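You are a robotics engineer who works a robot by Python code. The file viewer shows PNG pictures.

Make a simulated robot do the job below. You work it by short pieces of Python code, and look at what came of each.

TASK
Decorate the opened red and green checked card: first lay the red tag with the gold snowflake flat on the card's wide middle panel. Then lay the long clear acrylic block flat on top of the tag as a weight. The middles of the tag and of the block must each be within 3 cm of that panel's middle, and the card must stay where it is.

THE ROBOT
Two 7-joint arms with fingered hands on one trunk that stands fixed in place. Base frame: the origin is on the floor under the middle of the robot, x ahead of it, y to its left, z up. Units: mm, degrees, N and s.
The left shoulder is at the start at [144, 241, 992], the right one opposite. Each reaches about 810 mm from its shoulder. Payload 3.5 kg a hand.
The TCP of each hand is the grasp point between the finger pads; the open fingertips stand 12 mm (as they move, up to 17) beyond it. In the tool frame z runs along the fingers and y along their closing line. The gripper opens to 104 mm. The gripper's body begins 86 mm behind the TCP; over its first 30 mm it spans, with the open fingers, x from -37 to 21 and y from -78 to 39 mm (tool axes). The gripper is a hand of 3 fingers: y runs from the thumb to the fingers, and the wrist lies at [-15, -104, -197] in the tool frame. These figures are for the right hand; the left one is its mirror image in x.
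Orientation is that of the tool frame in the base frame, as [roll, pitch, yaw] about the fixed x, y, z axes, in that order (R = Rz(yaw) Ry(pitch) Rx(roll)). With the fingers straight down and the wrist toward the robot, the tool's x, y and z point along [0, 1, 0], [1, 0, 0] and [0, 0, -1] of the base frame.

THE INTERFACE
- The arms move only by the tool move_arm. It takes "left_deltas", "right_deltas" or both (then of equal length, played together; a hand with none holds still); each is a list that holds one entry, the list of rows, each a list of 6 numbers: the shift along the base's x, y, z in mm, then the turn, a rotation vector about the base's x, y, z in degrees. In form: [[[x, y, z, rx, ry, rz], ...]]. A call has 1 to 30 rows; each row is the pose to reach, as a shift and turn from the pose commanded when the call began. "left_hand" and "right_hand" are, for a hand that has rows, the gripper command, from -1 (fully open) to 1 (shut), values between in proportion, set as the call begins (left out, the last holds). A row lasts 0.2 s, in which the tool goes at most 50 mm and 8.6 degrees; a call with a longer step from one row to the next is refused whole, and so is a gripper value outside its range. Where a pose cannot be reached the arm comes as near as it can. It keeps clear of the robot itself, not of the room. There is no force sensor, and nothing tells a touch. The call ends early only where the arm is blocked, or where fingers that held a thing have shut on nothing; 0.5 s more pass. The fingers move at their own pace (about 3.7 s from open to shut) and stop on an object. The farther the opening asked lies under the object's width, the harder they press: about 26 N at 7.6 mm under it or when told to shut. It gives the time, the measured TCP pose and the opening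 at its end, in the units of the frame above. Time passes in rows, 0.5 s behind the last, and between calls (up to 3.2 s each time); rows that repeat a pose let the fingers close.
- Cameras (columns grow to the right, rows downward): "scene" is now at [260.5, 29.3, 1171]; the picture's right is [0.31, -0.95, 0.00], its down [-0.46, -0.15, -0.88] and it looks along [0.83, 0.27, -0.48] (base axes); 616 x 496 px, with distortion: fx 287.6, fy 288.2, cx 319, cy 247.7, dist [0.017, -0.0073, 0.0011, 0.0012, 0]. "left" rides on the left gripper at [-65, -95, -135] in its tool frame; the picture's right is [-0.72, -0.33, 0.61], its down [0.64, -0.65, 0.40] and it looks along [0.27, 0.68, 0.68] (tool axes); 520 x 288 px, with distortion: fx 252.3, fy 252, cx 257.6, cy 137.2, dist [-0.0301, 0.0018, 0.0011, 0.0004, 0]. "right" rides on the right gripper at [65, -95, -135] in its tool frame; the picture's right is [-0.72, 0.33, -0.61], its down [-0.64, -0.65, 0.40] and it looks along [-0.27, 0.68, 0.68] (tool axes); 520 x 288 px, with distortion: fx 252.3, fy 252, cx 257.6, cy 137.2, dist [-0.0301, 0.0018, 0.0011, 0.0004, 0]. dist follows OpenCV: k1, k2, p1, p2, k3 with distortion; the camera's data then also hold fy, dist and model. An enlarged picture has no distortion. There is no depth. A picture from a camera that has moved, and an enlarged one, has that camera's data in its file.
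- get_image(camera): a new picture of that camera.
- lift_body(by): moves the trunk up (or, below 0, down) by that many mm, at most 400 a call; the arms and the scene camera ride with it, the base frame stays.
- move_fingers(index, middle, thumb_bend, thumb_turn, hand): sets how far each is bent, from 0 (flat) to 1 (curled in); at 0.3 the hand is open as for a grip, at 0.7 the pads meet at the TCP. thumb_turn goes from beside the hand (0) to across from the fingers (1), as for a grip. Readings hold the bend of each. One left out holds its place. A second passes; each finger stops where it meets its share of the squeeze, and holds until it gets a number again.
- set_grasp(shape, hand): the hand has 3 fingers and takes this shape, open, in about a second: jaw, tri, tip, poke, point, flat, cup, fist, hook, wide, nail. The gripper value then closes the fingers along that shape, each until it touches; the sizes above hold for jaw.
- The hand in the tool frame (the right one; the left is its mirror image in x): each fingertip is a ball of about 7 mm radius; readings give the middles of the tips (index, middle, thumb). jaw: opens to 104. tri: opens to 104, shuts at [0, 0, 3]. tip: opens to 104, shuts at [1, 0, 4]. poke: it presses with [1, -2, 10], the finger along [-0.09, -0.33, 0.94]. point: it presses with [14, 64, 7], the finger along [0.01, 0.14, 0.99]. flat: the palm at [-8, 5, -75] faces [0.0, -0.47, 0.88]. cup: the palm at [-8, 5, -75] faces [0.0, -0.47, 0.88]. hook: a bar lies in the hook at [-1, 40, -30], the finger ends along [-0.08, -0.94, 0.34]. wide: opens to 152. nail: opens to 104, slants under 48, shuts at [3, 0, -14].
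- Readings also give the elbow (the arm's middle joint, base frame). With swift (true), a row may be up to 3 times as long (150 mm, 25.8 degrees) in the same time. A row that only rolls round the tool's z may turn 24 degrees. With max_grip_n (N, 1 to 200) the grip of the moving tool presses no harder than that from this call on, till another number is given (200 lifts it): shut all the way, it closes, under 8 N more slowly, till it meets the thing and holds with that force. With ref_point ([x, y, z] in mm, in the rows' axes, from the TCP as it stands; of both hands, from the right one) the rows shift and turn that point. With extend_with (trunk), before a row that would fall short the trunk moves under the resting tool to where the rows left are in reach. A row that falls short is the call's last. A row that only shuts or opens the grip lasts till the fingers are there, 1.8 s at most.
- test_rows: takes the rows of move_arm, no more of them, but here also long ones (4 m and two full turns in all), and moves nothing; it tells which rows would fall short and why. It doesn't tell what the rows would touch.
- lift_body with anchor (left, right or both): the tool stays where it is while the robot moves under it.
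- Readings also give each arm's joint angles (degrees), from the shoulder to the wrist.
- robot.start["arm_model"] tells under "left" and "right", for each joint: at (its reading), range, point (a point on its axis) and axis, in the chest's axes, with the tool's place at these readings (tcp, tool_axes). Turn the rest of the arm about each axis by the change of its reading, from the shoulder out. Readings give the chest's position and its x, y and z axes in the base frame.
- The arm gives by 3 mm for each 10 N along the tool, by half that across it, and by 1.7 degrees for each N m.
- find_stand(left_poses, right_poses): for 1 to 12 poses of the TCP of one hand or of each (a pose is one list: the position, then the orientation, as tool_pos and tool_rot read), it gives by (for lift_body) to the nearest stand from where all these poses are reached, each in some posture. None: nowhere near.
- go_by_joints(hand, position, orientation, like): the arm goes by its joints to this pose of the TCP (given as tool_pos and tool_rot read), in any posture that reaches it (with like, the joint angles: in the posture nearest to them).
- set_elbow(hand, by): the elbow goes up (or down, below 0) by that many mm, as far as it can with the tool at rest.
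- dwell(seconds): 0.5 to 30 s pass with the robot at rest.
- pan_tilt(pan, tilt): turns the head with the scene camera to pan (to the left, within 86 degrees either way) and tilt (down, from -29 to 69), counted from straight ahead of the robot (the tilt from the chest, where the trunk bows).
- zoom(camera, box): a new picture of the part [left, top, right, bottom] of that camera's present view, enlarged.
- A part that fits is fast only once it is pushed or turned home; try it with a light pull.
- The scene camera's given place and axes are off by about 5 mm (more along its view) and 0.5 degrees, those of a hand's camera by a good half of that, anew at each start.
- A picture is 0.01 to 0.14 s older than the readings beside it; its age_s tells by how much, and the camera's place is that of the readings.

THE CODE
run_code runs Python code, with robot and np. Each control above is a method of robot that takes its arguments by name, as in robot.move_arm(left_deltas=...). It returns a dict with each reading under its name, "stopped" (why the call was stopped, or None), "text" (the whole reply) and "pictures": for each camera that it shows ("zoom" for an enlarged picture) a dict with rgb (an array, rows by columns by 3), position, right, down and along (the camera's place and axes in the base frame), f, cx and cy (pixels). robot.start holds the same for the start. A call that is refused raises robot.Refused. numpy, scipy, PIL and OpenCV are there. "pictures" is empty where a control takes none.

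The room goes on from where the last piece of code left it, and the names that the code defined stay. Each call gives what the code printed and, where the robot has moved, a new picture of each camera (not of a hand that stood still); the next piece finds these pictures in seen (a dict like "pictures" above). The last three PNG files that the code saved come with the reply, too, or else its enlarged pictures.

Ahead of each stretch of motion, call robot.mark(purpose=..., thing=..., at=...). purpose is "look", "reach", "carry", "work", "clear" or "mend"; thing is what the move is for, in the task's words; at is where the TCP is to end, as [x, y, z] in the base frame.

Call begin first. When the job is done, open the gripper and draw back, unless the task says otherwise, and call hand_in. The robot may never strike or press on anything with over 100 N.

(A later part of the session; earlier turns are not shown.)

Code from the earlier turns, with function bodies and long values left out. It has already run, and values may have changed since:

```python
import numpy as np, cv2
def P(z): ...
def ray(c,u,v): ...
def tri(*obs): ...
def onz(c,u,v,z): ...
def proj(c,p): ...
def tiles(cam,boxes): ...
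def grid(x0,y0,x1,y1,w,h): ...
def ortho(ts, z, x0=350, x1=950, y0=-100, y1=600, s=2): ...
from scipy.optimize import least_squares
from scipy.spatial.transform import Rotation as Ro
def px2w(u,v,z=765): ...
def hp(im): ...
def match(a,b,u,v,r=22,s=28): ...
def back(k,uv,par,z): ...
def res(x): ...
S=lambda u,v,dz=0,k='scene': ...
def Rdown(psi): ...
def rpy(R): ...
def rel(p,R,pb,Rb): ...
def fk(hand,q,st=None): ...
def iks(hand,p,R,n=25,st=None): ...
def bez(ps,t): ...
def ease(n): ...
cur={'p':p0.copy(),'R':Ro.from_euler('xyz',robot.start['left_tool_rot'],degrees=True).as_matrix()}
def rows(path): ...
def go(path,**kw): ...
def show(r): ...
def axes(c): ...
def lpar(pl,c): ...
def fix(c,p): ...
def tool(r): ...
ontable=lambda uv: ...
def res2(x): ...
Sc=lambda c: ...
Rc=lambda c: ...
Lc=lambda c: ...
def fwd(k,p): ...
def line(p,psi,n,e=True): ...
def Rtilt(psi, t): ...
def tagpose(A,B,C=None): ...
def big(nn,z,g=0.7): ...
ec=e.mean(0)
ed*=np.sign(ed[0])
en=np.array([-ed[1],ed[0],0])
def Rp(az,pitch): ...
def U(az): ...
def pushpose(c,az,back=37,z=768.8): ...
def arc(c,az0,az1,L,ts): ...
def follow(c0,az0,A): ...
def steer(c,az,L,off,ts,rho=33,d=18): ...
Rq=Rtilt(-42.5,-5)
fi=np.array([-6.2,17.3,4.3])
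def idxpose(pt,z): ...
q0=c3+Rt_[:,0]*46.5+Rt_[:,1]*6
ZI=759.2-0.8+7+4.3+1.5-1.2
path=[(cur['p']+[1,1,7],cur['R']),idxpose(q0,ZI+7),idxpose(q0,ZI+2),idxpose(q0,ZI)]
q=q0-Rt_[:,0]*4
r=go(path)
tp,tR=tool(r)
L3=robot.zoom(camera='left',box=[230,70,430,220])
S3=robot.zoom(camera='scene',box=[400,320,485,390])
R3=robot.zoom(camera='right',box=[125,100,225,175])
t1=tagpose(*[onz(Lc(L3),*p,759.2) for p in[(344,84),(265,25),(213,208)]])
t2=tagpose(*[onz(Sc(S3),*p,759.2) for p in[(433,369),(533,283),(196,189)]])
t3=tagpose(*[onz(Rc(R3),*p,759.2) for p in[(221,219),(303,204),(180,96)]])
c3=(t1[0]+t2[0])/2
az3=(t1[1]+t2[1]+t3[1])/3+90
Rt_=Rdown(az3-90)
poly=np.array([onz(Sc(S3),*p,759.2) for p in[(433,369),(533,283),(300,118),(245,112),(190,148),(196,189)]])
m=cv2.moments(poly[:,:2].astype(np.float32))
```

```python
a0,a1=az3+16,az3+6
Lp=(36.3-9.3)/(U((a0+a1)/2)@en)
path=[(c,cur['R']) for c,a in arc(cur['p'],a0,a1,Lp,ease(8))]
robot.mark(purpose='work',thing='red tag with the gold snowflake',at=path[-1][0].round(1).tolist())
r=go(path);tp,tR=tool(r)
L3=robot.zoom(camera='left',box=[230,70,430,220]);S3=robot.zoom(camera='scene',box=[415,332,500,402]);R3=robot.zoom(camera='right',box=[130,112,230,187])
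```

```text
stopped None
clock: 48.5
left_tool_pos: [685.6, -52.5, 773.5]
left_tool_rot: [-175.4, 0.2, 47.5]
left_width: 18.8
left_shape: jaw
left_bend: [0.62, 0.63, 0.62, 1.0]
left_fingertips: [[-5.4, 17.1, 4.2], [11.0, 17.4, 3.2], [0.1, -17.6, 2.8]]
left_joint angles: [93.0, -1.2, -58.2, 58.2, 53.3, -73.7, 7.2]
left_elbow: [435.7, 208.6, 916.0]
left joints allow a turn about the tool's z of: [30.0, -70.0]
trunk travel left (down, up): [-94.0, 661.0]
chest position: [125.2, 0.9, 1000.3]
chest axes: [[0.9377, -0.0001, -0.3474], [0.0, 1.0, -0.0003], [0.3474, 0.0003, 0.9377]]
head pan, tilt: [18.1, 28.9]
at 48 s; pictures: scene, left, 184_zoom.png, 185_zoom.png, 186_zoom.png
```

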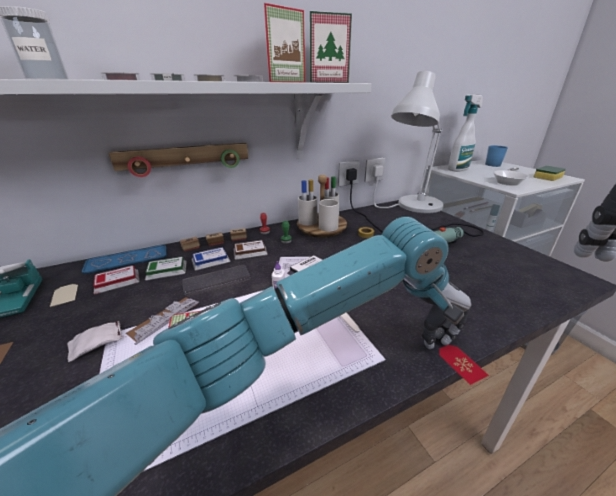

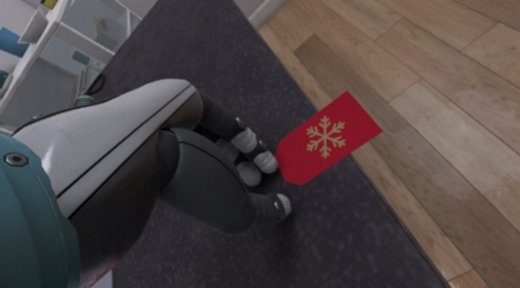

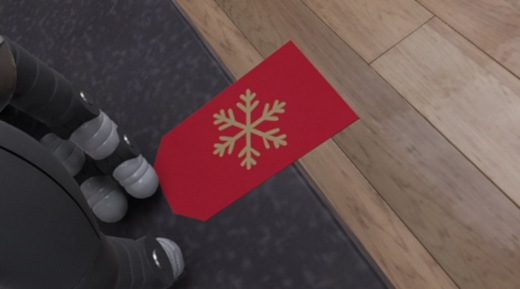

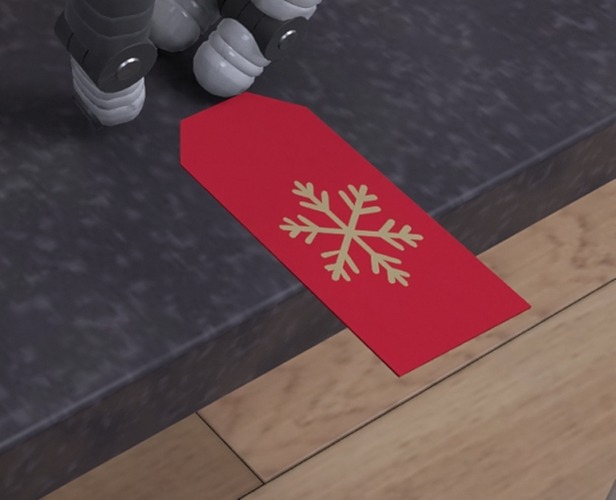

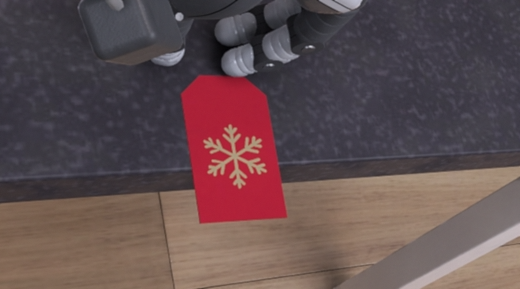

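```python
t1=tagpose(*[onz(Lc(L3),*p,759.2) for p in[(359,118),(290,39),(205,221)]])
t2=tagpose(*[onz(Sc(S3),*p,759.2) for p in[(399,376),(531,307),(180,163)]])
t3=tagpose(*[onz(Rc(R3),*p,759.2) for p in[(199,223),(287,217),(181,95)]])
c3=(t1[0]+t2[0])/2;az3=(t1[1]+t2[1]+t3[1])/3+90
print(t1,t2,t3,'en',[(t[0]-ec)@en for t in(t1,t2,t3)],'ed',(c3-ec)@ed)
print([(onz(Lc(L3),*p,757.6)-ec)@en for p in[(168,1),(384,288)]],[(onz(Sc(S3),*p,757.6)-ec)@en for p in[(1,447),(615,120)]],[(onz(Rc(R3),*p,757.6)-ec)@en for p in[(1,181),(519,150)]])
Rt_=Rdown(az3-90);PSI=az3-90-1;Rg=Rdown(PSI)
# middle finger 9.5 mm outside the edge
x0=(-9.5-((c3+Rt_[:,1]*28)-ec)@en)/(Rt_[:,0]@en)-11
Gp=c3+Rt_[:,0]*x0;print('x0',x0,'index from end',35.7+x0-5.7,'thumb en',(Gp-Rg[:,1]*29-ec)@en,Gp)
pa=cur['p']+Rt_[:,0]*3+[0,0,3];pb=cur['p']+Rt_[:,0]*4+[0,0,11];pc=np.r_[Gp[:2]+[0,-0.8],780]
Ra=cur['R'];w=Ro.from_matrix(Rg@Ra.T).as_rotvec()
path=[(pa,Ra),(pb,Ra)]+[(bez([pb,pb+[0,0,12],pc+[0,0,14],pc],t),Ro.from_rotvec(w*t).as_matrix()@Ra) for t in ease(8)]
t=robot.test_rows(left_deltas=rows(path+[(pc-[0,0,20],Rg),(pc+[10,30,10],Rg),([590,150,800],Rdown(-57)),([582,330,775],Rdown(-57))]))['text'];print(t)
```

```text
(array([660.3, -94. , 759.2]), np.float64(-46.5), np.float64(42.3)) (array([659.3, -94.8, 759.2]), np.float64(-46.6), np.float64(42.3)) (array([660. , -96.1, 759.2]), np.float64(-46.7), np.float64(42.9)) en [np.float64(10.749831516084404), np.float64(9.476747737382626), np.float64(9.055427878584654)] ed 74.4021018642262
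[np.float64(2.7930997976055543), np.float64(1.7690020999128686)] [np.float64(1.1823449083327957), np.float64(0.7555922185061484)] [np.float64(-0.13186932012297645), np.float64(1.4367290533374444)]
x0 -29.896047027888006 index from end 0.10395297211199672 thumb en -18.51754342518502 [ 638.07828947 -114.94120054  759.2       ]
every row is in reach
left fingertips at the last pose, as now bent (base frame): [[585.0, 313.0, 770.0], [600.0, 323.0, 770.0], [571.0, 346.0, 771.0]]
at 48 s; pictures: scene
```

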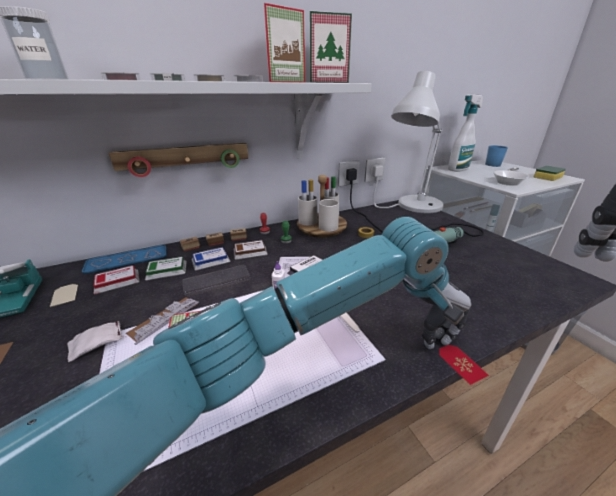

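```python
PSI=az3-90-2.5;Rg=Rdown(PSI)
x0=-26.9;Gp=c3+Rt_[:,0]*x0
for nme,f in(('index',[-5.7,28,0]),('middle',[11.2,28,0]),('thumb',[0,-29.5,0])):
    q=Gp+Rg@np.array(f);print(nme,'en',round((q-ec)@en,1),'from end',round((q-c3)@Rt_[:,0]+35.7,1))
pc=np.r_[Gp[:2]+[0,-0.8],778];w=Ro.from_matrix(Rg@Ra.T).as_rotvec()
path=[(pa,Ra),(pb,Ra)]+[(bez([pb,pb+[0,0,10],pc+[0,0,14],pc],t),Ro.from_rotvec(w*t).as_matrix()@Ra) for t in ease(8)]
robot.mark(purpose='reach',thing='red tag with the gold snowflake',at=[float(Gp[0]),float(Gp[1]),761])
r=go(path,left_hand=1-2*54/104);tp,tR=tool(r)
L3=robot.zoom(camera='left',box=[180,120,360,255]);S3=robot.zoom(camera='scene',box=[415,325,525,410]);R3=robot.zoom(camera='right',box=[130,112,230,187])
```

```text
index en -24.4 from end 1.9
middle en -7.5 from end 18.8
thumb en -14.7 from end 10.1
stopped None
clock: 50.9
left_tool_pos: [638.8, -112.6, 777.8]
left_tool_rot: [179.9, -0.1, 40.8]
left_width: 54.7
left_shape: jaw
left_bend: [0.49, 0.49, 0.49, 1.0]
left_fingertips: [[-6.2, 33.6, 4.1], [11.5, 34.4, 3.6], [0.2, -34.7, 3.1]]
left_joint angles: [94.0, -1.1, -67.5, 68.3, 56.7, -68.0, 14.6]
left_elbow: [435.2, 209.5, 918.4]
left joints allow a turn about the tool's z of: [40.0, -80.0]
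trunk travel left (down, up): [-94.0, 661.0]
chest position: [125.5, 0.7, 1000.7]
chest axes: [[0.9378, 0.0, -0.3473], [0.0, 1.0, -0.0001], [0.3473, 0.0001, 0.9378]]
head pan, tilt: [18.1, 28.9]
at 51 s; pictures: scene, left, 191_zoom.png, 192_zoom.png, 193_zoom.png
```

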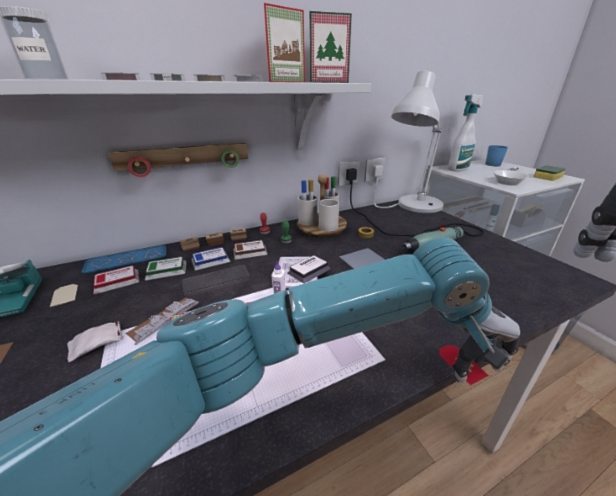

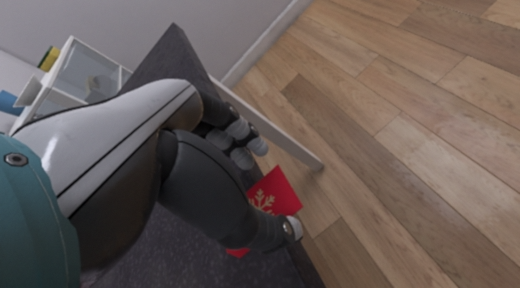

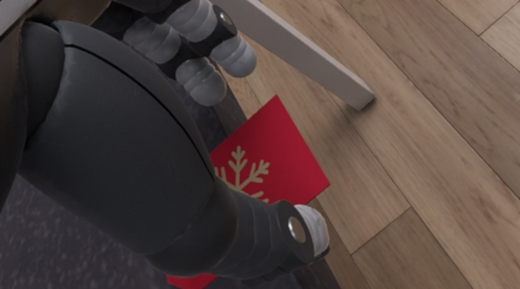

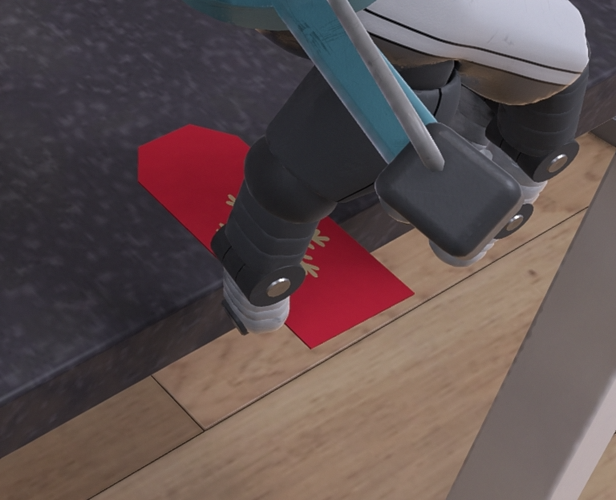

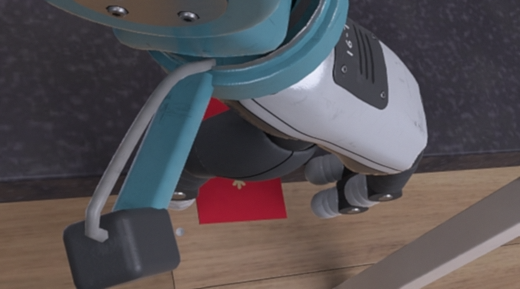

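```python
A,eA=tri((Lc(L3),330,184),(Sc(S3),310,348),(Rc(R3),199,223));B,eB=tri((Lc(L3),277,94),(Sc(S3),414,293),(Rc(R3),287,217))
print(A,eA,B,eB,'tool',tR.T@(A-tp),tR.T@(B-tp))
print('left only',[tR.T@(onz(Lc(L3),*p,759.2)-tp) for p in[(330,184),(277,94)]])
for nme,a,b in(('index',(236,58),(326,204)),('middle',(206,86),(319,170))):
    p,e=tri((Lc(L3),*a),(Rc(R3),*b));print(nme,tR.T@(p-tp),e,'en',(p-ec)@en)
for f in r['left_fingertips']: 
    q=tp+tR@np.array(f);print(proj(Lc(L3),q).round(),proj(Rc(R3),q).round(),proj(Sc(S3),q).round(),(q-ec)@en)
print('edge',[(onz(Lc(L3),*p,757.6)-ec)@en for p in[(315,288)]],[(onz(Sc(S3),*p,757.6)-ec)@en for p in[(1,402)]],[(onz(Rc(R3),*p,757.6)-ec)@en for p in[(1,181),(519,150)]])
```

```text
[ 620.5 -105.   756.7] [0.4, 0.3, 0.3] [ 651.2 -136.7  754.8] [0.8, 0.6, 0.3] tool [ -8.92382582 -17.7475318   21.0535139 ] [-6.40083073 26.30583309 23.03481086]
left only [array([-10.09638307, -19.28745972,  18.5487721 ]), array([-8.40672781, 22.06552592, 18.62389576])]
index [-4.33212528 40.64450083  8.76340361] [0.5, 0.5] en -24.808804213768205
middle [12.5736928  39.1210459   7.89024822] [0.0, 0.0] en -7.8388668773806485
[239.  62.] [317. 204.] [451. 243.] -26.178155600029815
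[204.  89.] [314. 169.] [402. 195.] -8.580797172666877
[300. 238.] [172. 191.] [255. 301.] -14.93541517777937
edge [np.float64(-4.119763062738089)] [np.float64(0.8315884099589724)] [np.float64(-0.060717301485389216), np.float64(1.4364347242307256)]
at 51 s; pictures: none, as the robot has not moved
```

```python
tgt=cur['p']+Rg[:,0]*0.5+Rg[:,1]*0.6;tgt[2]=760.8
r=go(line(tgt,Rg,5));tp,tR=tool(r)
L3=robot.zoom(camera='left',box=[200,120,340,255]);S3=robot.zoom(camera='scene',box=[435,340,515,405]);R3=robot.zoom(camera='right',box=[150,140,220,185])
big('f1',S3);big('f2',L3);big('f3',R3)
```

```text
stopped None
clock: 52.3
left_tool_pos: [640.2, -113.4, 760.4]
left_tool_rot: [180.0, -0.1, 40.8]
left_width: 54.7
left_shape: jaw
left_bend: [0.49, 0.49, 0.49, 1.0]
left_fingertips: [[-6.2, 33.6, 4.1], [11.5, 34.4, 3.6], [0.2, -34.7, 3.1]]
left_joint angles: [92.3, -1.3, -68.1, 67.4, 55.6, -66.3, 14.1]
left_elbow: [431.6, 204.9, 908.5]
left joints allow a turn about the tool's z of: [40.0, -70.0]
trunk travel left (down, up): [-94.0, 661.0]
chest position: [125.5, 0.6, 1000.7]
chest axes: [[0.9378, 0.0, -0.3473], [0.0, 1.0, 0.0], [0.3473, 0.0, 0.9378]]
head pan, tilt: [18.1, 28.9]
at 52 s; pictures: scene, left, f1.png, f2.png, f3.png
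```

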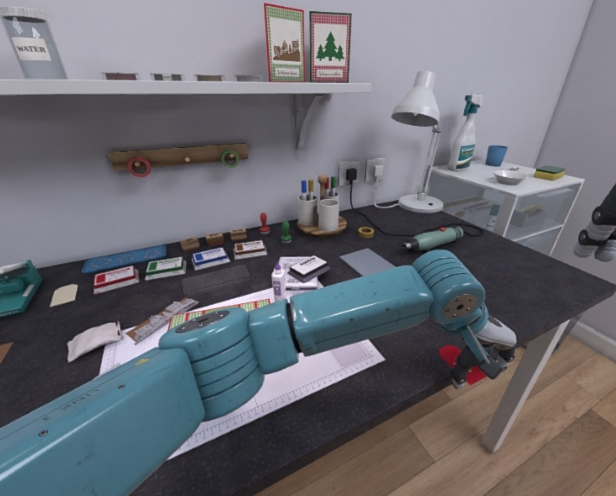

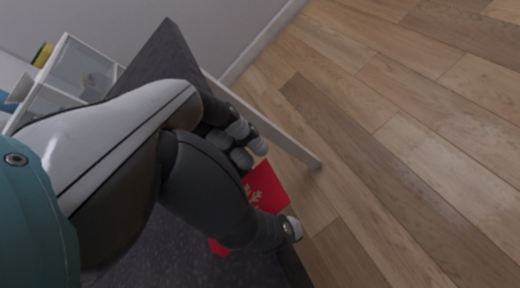

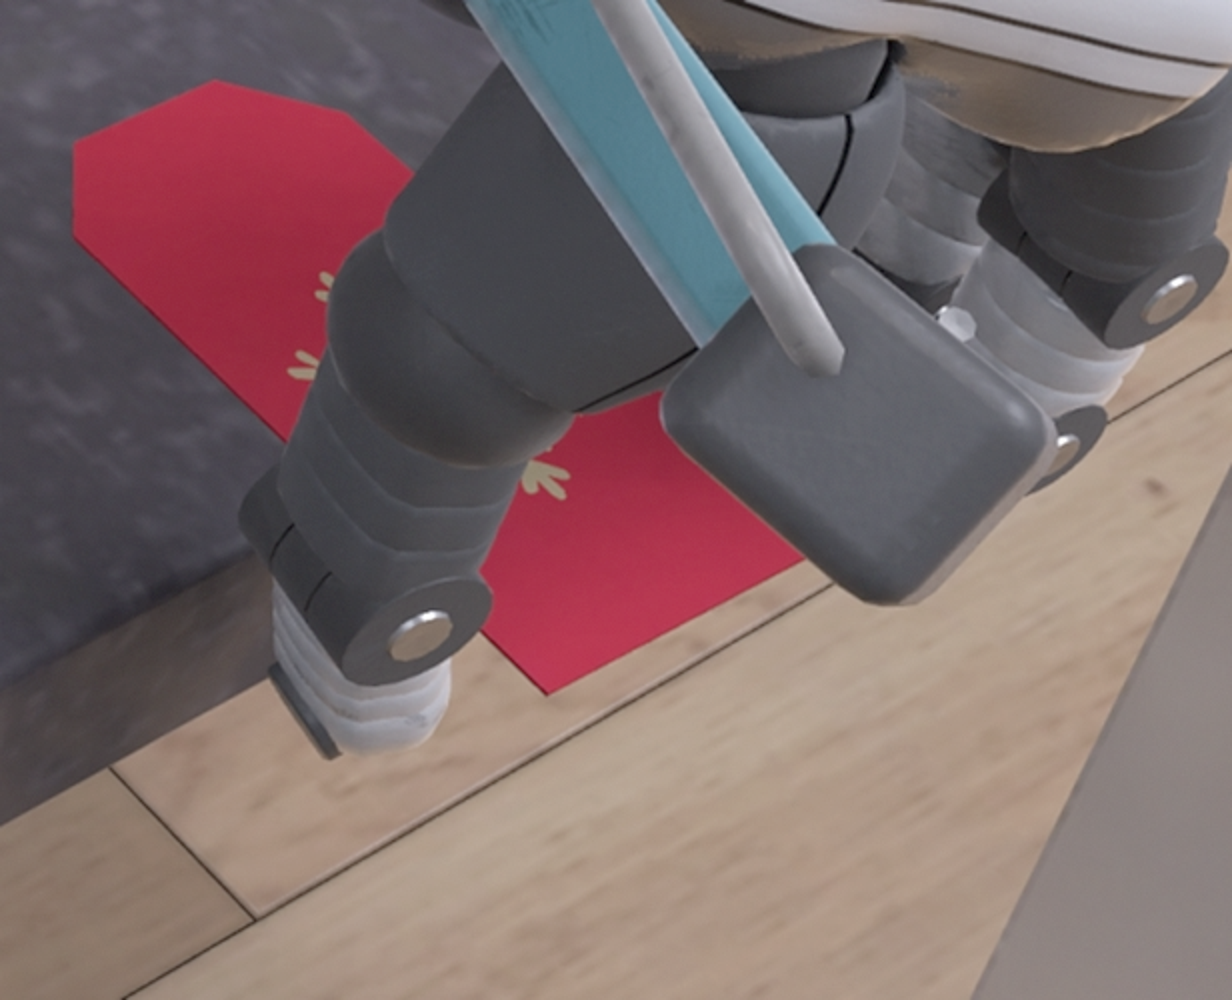

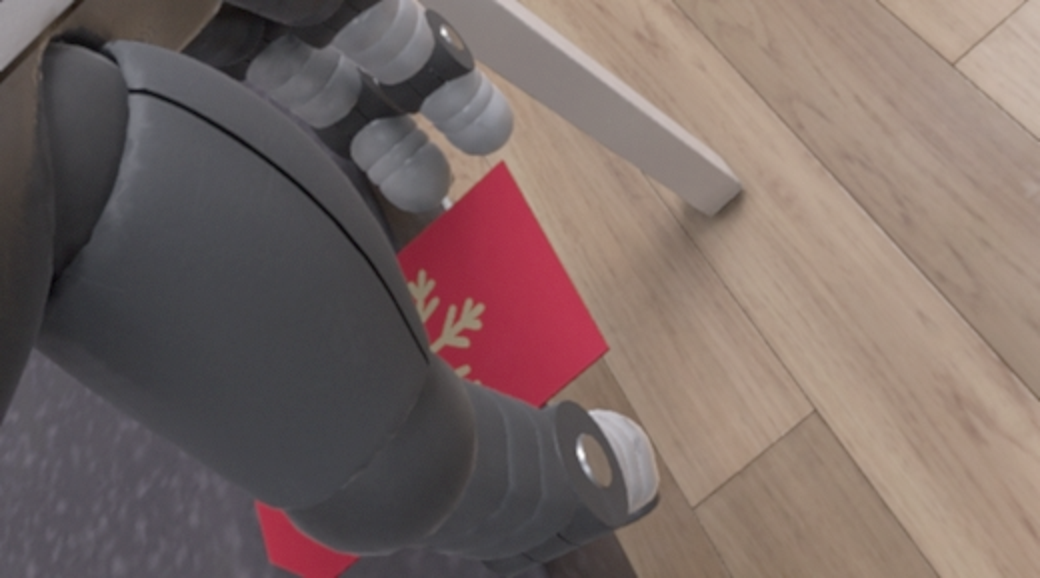

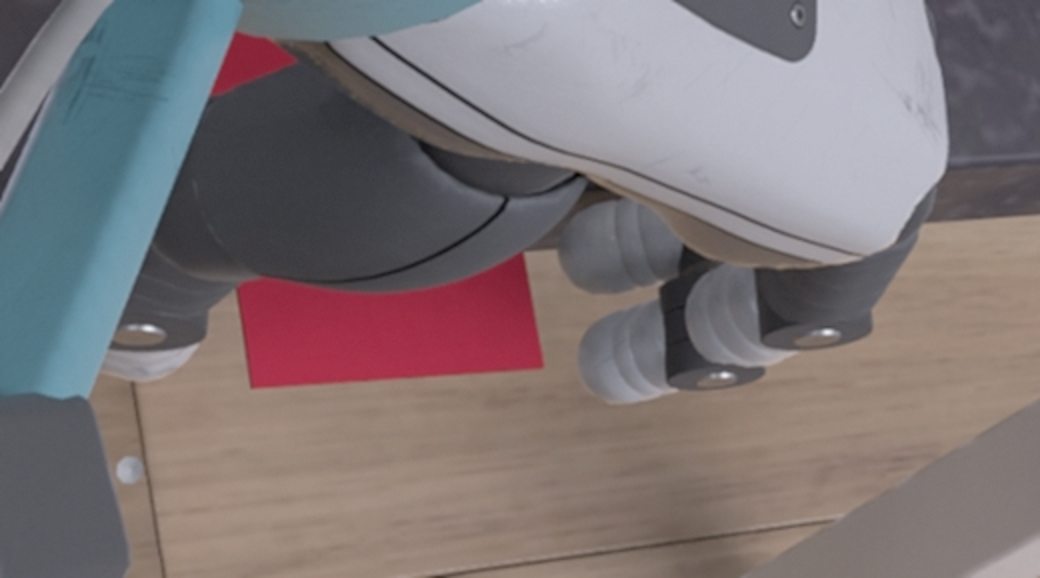

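```python
B=tri((Lc(L3),251.5,80.5),(Rc(R3),271.5,183.5))[0];I=tri((Lc(L3),239.5,60.5),(Rc(R3),311.5,179))[0];print('index-corner',tR.T@(I-B))
A=tri((Lc(L3),304,174.5),(Sc(S3),274,347),(Rc(R3),126,193.5))[0];K=tri((Lc(L3),297,230),(Sc(S3),210,318),(Rc(R3),69.5,167.5))[0];print('knuckle-corner',tR.T@(K-A),tR.T@(K-tp))
dz=(tR.T@(I-B))[2]
if -0.5<dz<6:
    r=go([(cur['p'].copy(),cur['R'])],left_hand=1-2*37/104,max_grip_n=4);tp,tR=tool(r)
    L3=robot.zoom(camera='left',box=[200,120,340,255]);S3=robot.zoom(camera='scene',box=[435,340,515,405]);R3=robot.zoom(camera='right',box=[150,140,220,185])
    big('f1',S3);big('f2',L3);big('f3',R3)
```

```text
index-corner [ 2.27526874 14.65080536  3.40397628]
knuckle-corner [  1.98870967 -20.63426369 -17.09655509] [ -8.45400052 -41.13797954 -15.11477803]
stopped None
clock: 53.9
left_tool_pos: [640.2, -113.2, 760.4]
left_tool_rot: [179.9, 0.0, 40.8]
left_width: 34.7
left_shape: jaw
left_bend: [0.58, 0.57, 0.57, 1.0]
left_fingertips: [[-5.9, 23.1, 3.7], [11.3, 25.1, 4.1], [-0.5, -24.1, 2.5]]
left_joint angles: [92.3, -1.3, -68.1, 67.5, 55.6, -66.3, 14.1]
left_elbow: [431.6, 204.9, 908.5]
left joints allow a turn about the tool's z of: [40.0, -70.0]
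trunk travel left (down, up): [-94.0, 661.0]
chest position: [125.5, 0.6, 1000.7]
chest axes: [[0.9378, 0.0, -0.3473], [0.0, 1.0, 0.0], [0.3473, 0.0, 0.9378]]
head pan, tilt: [18.1, 28.9]
at 54 s; pictures: scene, left, f1.png, f2.png, f3.png
```

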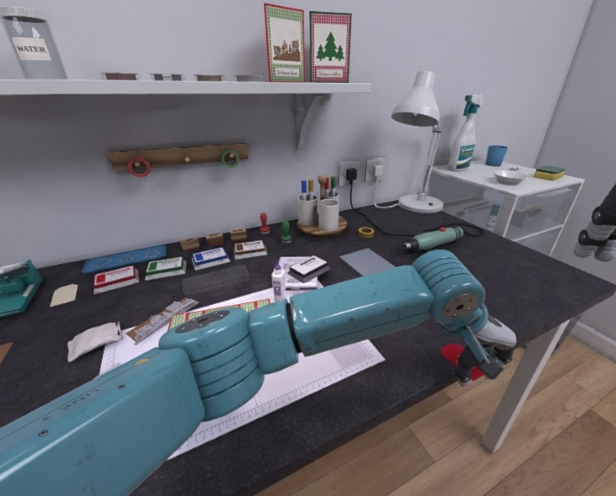

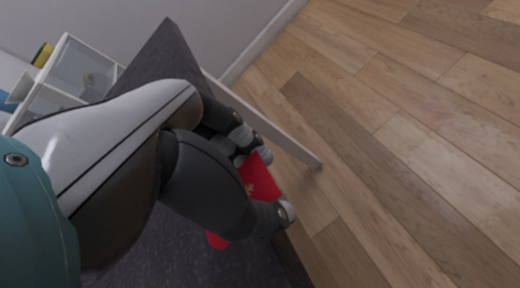

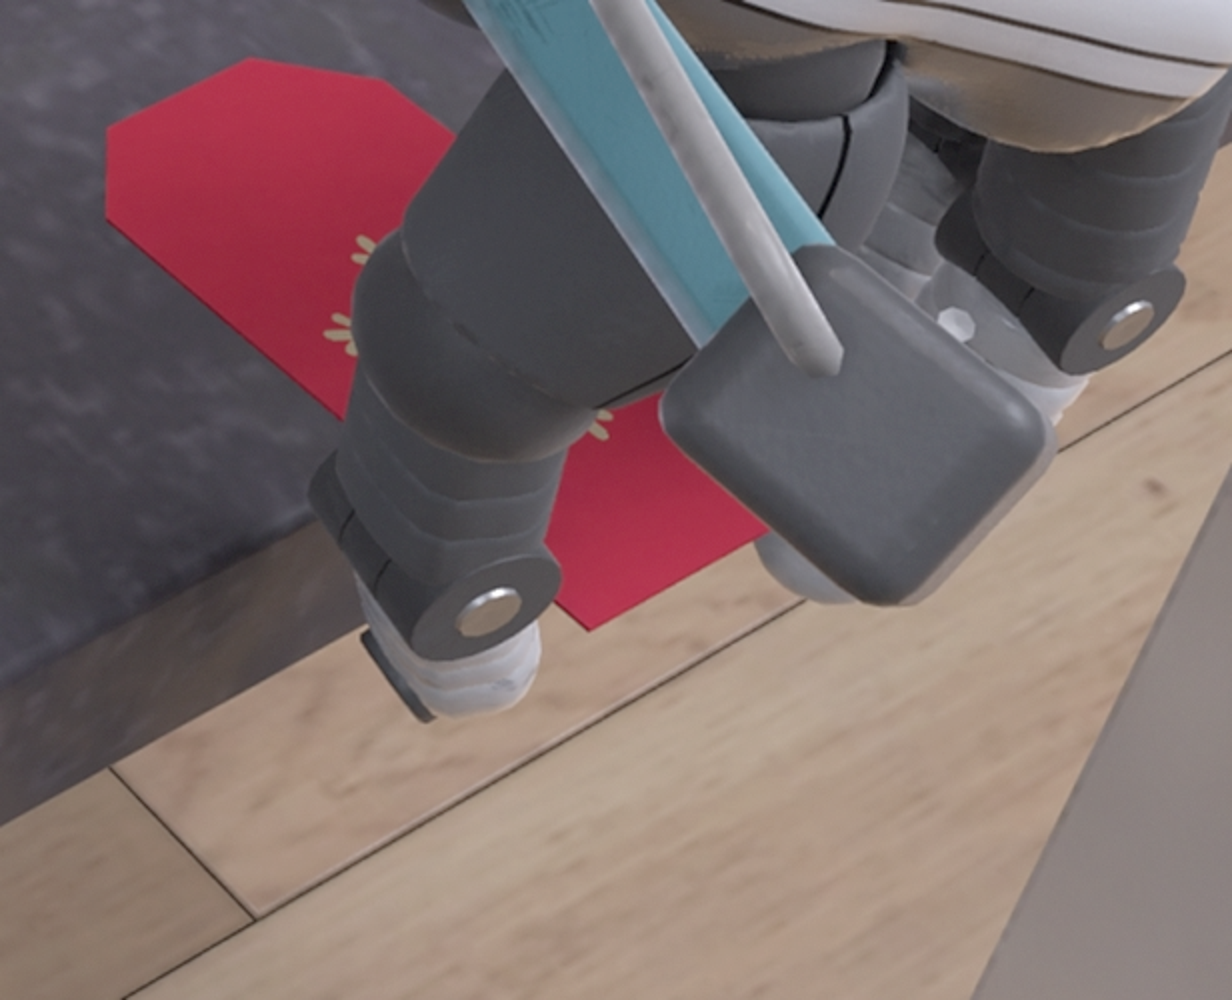

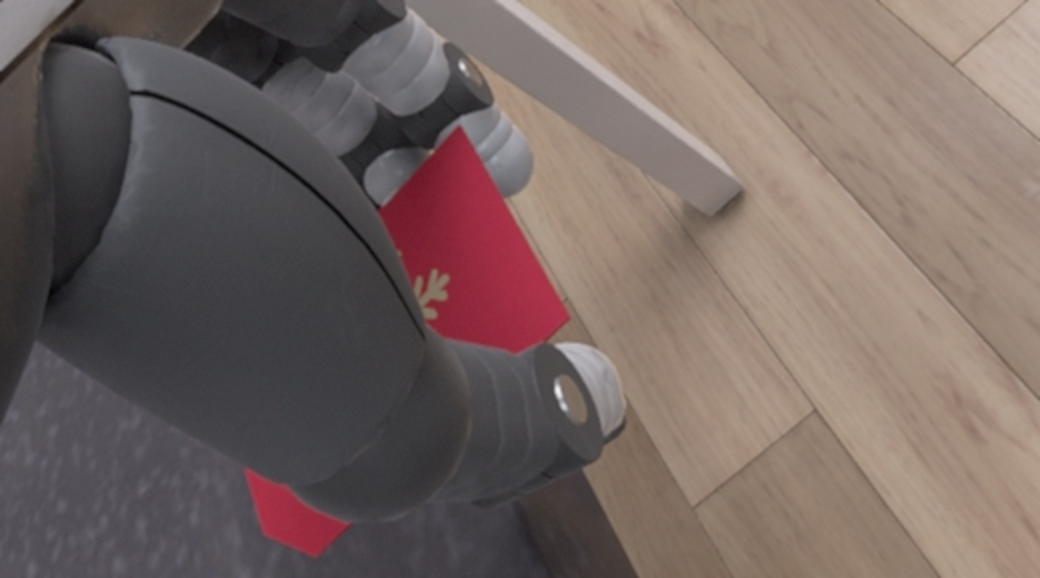

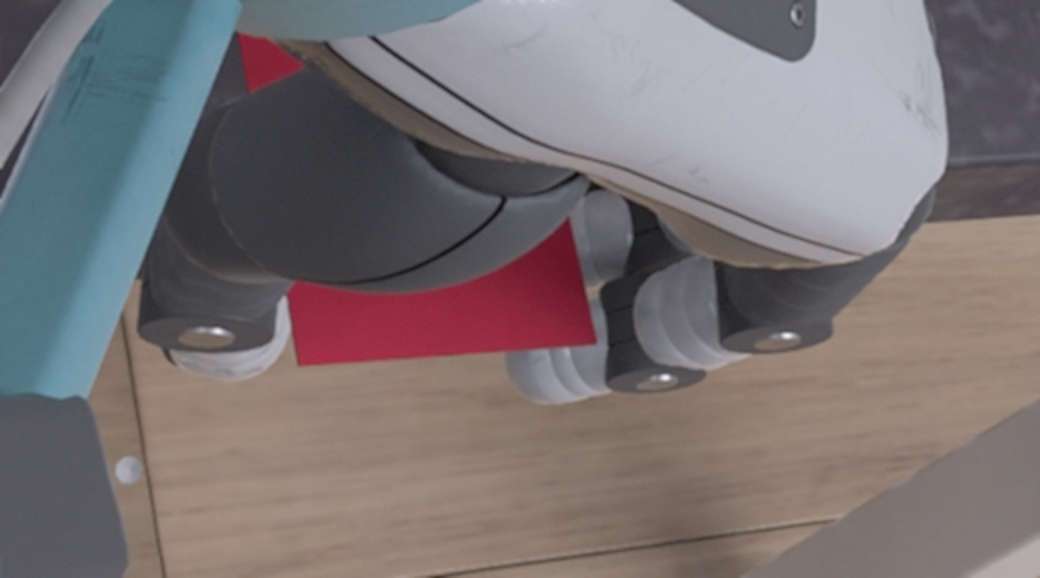

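```python
A1=tri((Lc(L3),285,158),(Sc(S3),295,315.5),(Rc(R3),149,182.5));B1=tri((Lc(L3),230,63),(Rc(R3),298.5,171.5))
print('before',tR.T@(A-tp),tR.T@(B-tp));print('now',tR.T@(A1[0]-tp),A1[1],tR.T@(B1[0]-tp),B1[1])
TAG=np.array([[-35.7,-21.1,0],[-35.7,21.1,0],[28.7,21.1,0],[38.2,11.2,0],[38.2,-11.2,0],[28.7,-21.1,0]])
def fitpose(obs,c0,az0):
    def f(x):
        R=Ro.from_rotvec(x[3:]).as_matrix()@Rdown(az0-90);out=[]
        for c,i,u,v in obs:
            o,d=ray(c,u,v);out+=list(np.cross(d,x[:3]+R@TAG[i]-o))
        return out
    s=least_squares(f,np.r_[c0,0,0,0]);R=Ro.from_rotvec(s.x[3:]).as_matrix()@Rdown(az0-90)
    return s.x[:3],R,np.sqrt(2*s.cost/len(obs))
c,R,e=fitpose([(Lc(L3),0,285,158),(Lc(L3),1,230,63),(Lc(L3),5,157.5,279),(Lc(L3),4,131.5,267),(Sc(S3),0,295,315.5),(Sc(S3),5,53,108),(Sc(S3),4,53,64),(Sc(S3),3,125,29),(Sc(S3),2,192,40),(Rc(R3),0,149,182.5),(Rc(R3),1,298.5,171.5)],c3,az3)
print(e);print((c+TAG@R.T).round(1));print(((c+TAG@R.T-tp)@tR).round(1))
for nme,ob in(('thumb knuckle',[(Lc(L3),285.5,199),(Sc(S3),245.5,306),(Rc(R3),103.5,168)]),('index dip',[(Lc(L3),235,36),(Rc(R3),328.5,190.5)]),('index tip',[(Lc(L3),249.5,82),(Rc(R3),276,180)]),('index pip',[(Sc(S3),563.5,163),(Rc(R3),388,170.5)])):
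    print(nme,(tR.T@(tri(*ob)[0]-tp)).round(1))
```

```text
before [-10.56991955 -20.3557765    1.96447548] [-7.00772369 25.24579062  7.64407384]
now [ -9.99782795 -16.41494169  -5.12865727] [0.4, 0.5, 0.5] [-6.98624352 28.45430484 -3.5503433 ] [0.6, 0.6]
0.6399479216861136
[[ 622.5 -107.6  764.2]
 [ 651.5 -138.1  767.1]
 [ 698.3  -94.3  761.5]
 [ 698.4  -80.6  759.9]
 [ 683.   -64.4  758.4]
 [ 669.3  -63.7  758.6]]
[[ -9.7 -15.8  -3.9]
 [ -7.8  26.2  -6.7]
 [ 56.3  23.6  -1. ]
 [ 65.3  13.4   0.5]
 [ 64.3  -8.9   2. ]
 [ 54.4 -18.4   1.8]]
thumb knuckle [ -8.9 -32.1 -14.8]
index dip [-13.1  37.3  -3.2]
index tip [-4.3 28.9 12. ]
index pip [-16.8  40.6 -32.3]
at 54 s; pictures: none, as the robot has not moved
```

```python
r=go([(cur['p'].copy(),cur['R'])],left_hand=1-2*25/104);tp,tR=tool(r)
L3=robot.zoom(camera='left',box=[200,120,340,255]);S3=robot.zoom(camera='scene',box=[435,340,515,405]);R3=robot.zoom(camera='right',box=[150,140,220,185])
big('f1',S3);big('f2',L3);big('f3',R3)
```

```text
stopped None
clock: 54.8
left_tool_pos: [640.1, -113.3, 760.4]
left_tool_rot: [-180.0, 0.0, 40.8]
left_width: 26.7
left_shape: jaw
left_bend: [0.61, 0.6, 0.6, 1.0]
left_fingertips: [[-6.1, 20.3, 4.2], [11.1, 20.1, 4.0], [1.1, -19.3, 3.5]]
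left_joint angles: [92.3, -1.3, -68.1, 67.5, 55.6, -66.3, 14.1]
left_elbow: [431.6, 204.9, 908.5]
left joints allow a turn about the tool's z of: [40.0, -70.0]
trunk travel left (down, up): [-94.0, 661.0]
chest position: [125.5, 0.6, 1000.7]
chest axes: [[0.9378, 0.0, -0.3473], [0.0, 1.0, 0.0], [0.3473, 0.0, 0.9378]]
head pan, tilt: [18.1, 28.9]
at 55 s; pictures: scene, left, f1.png, f2.png, f3.png
```

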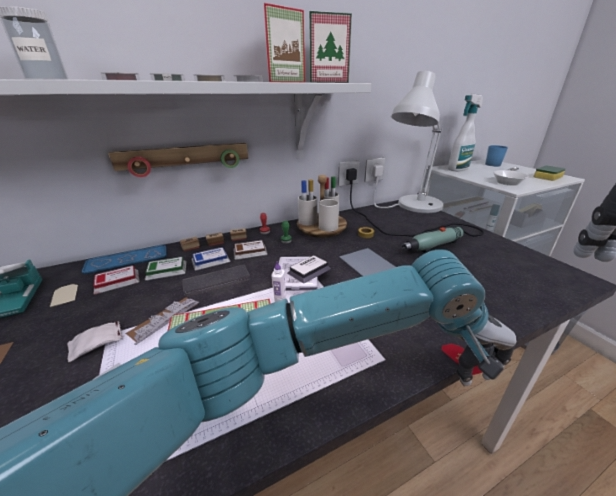

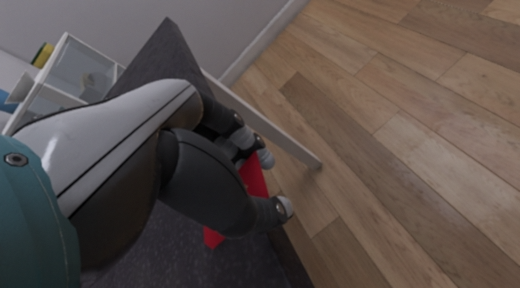

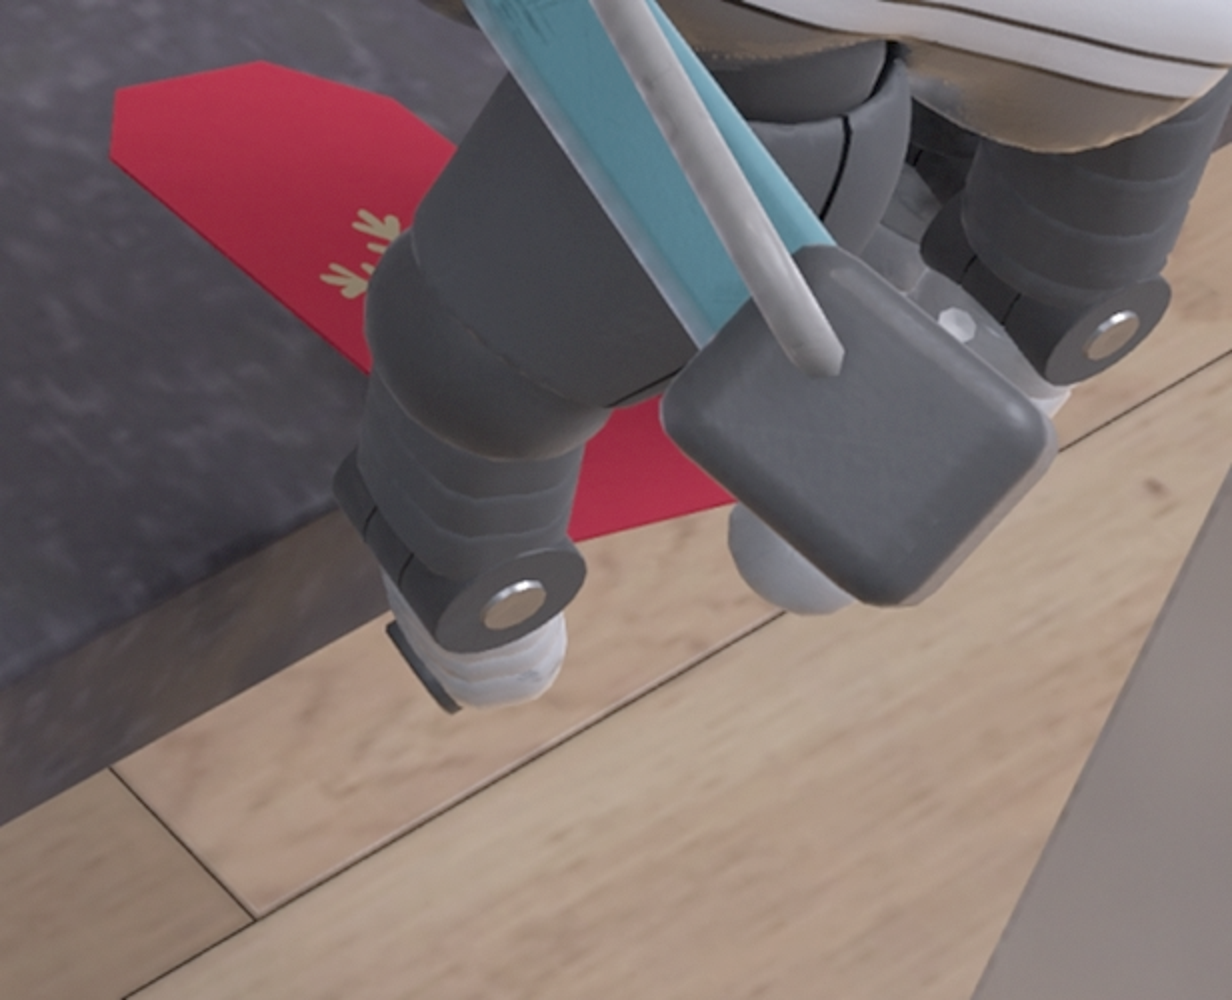

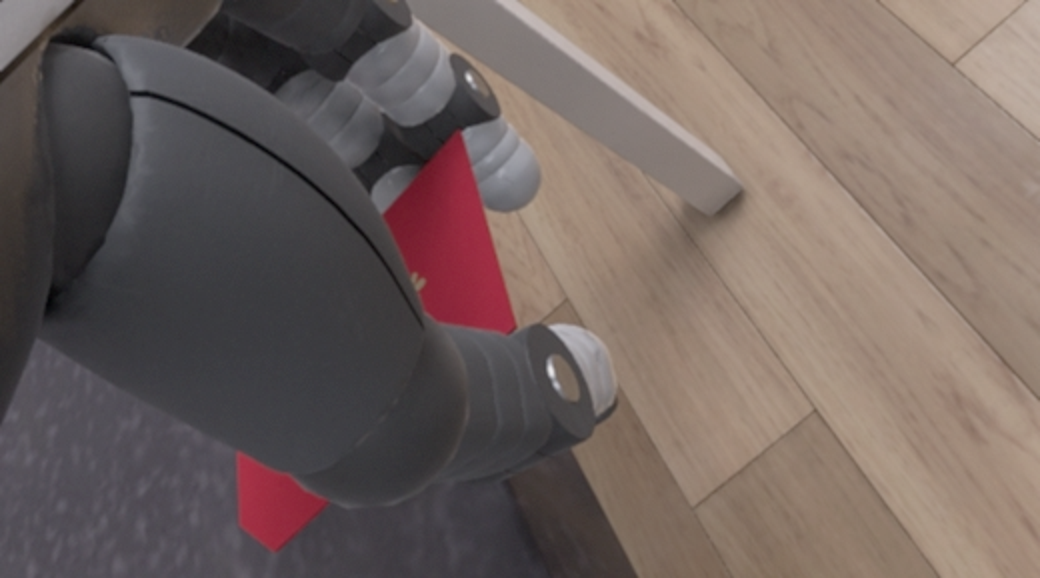

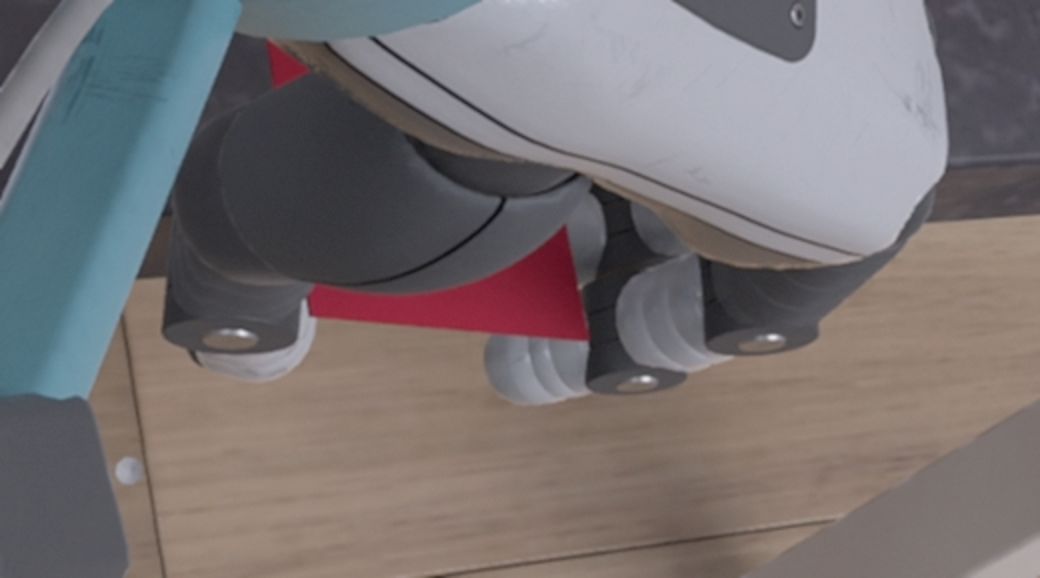

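```python
c,R,e=fitpose([(Lc(L3),1,230,65),(Lc(L3),5,137.5,276),(Lc(L3),4,119.5,263),(Sc(S3),5,55.5,78),(Sc(S3),4,58,45),(Sc(S3),3,131,30),(Sc(S3),2,197,50),(Rc(R3),1,294.5,170),(Rc(R3),0,155,158)],c3,az3)
print(e);print((c+TAG@R.T).round(1));print(((c+TAG@R.T-tp)@tR).round(1));print('normal',R[:,2],tR.T@R)
```

```text
0.5782520594358731
[[ 624.1 -104.4  773.4]
 [ 650.4 -136.9  767.8]
 [ 699.2  -96.   758.5]
 [ 700.2  -82.3  758.4]
 [ 686.3  -65.   761.4]
 [ 672.9  -63.4  764.1]]
[[ -6.3 -17.2 -13. ]
 [ -7.7  24.6  -7.4]
 [ 56.1  25.5   1.9]
 [ 65.8  15.8   2. ]
 [ 66.5  -6.4  -1. ]
 [ 57.4 -16.3  -3.7]]
normal [-0.19591334  0.01009795 -0.98056922] [[ 0.9893608  -0.03292832 -0.14170722]
 [ 0.01354124  0.99066319 -0.13565792]
 [ 0.14485112  0.13229573  0.98056922]]
at 55 s; pictures: none, as the robot has not moved
```

```python
robot.mark(purpose='carry',thing='red tag with the gold snowflake',at=[580,328,775])
pb=cur['p'].copy();inn=en*0.9-ed*0.45
path=[(pb+[0,0,dz]+inn*di,cur['R']) for dz,di in[(1,0),(5,0),(11,0),(17,3),(21,11),(24,22),(25,32)]]
r=go(path,left_hand=1-2*21/104);tp,tR=tool(r)
L3=robot.zoom(camera='left',box=[180,120,340,275]);S3=robot.zoom(camera='scene',box=[405,310,495,385]);R3=robot.zoom(camera='right',box=[140,105,230,165])
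big('f1',S3);big('f2',L3);big('f3',R3)
```

```text
stopped None
clock: 56.8
left_tool_pos: [648.0, -82.6, 785.4]
left_tool_rot: [179.9, 0.0, 40.8]
left_width: 20.4
left_shape: jaw
left_bend: [0.62, 0.62, 0.62, 1.0]
left_fingertips: [[-7.0, 16.9, 4.2], [11.0, 16.1, 4.2], [-0.3, -18.0, 2.7]]
left_joint angles: [93.7, 3.1, -65.4, 70.8, 58.4, -69.3, 11.8]
left_elbow: [436.2, 230.3, 915.8]
left joints allow a turn about the tool's z of: [50.0, -90.0]
trunk travel left (down, up): [-94.0, 661.0]
chest position: [125.5, 0.6, 1000.7]
chest axes: [[0.9378, 0.0, -0.3473], [0.0, 1.0, 0.0], [0.3473, 0.0, 0.9378]]
head pan, tilt: [18.1, 28.9]
at 57 s; pictures: scene, left, f1.png, f2.png, f3.png
```

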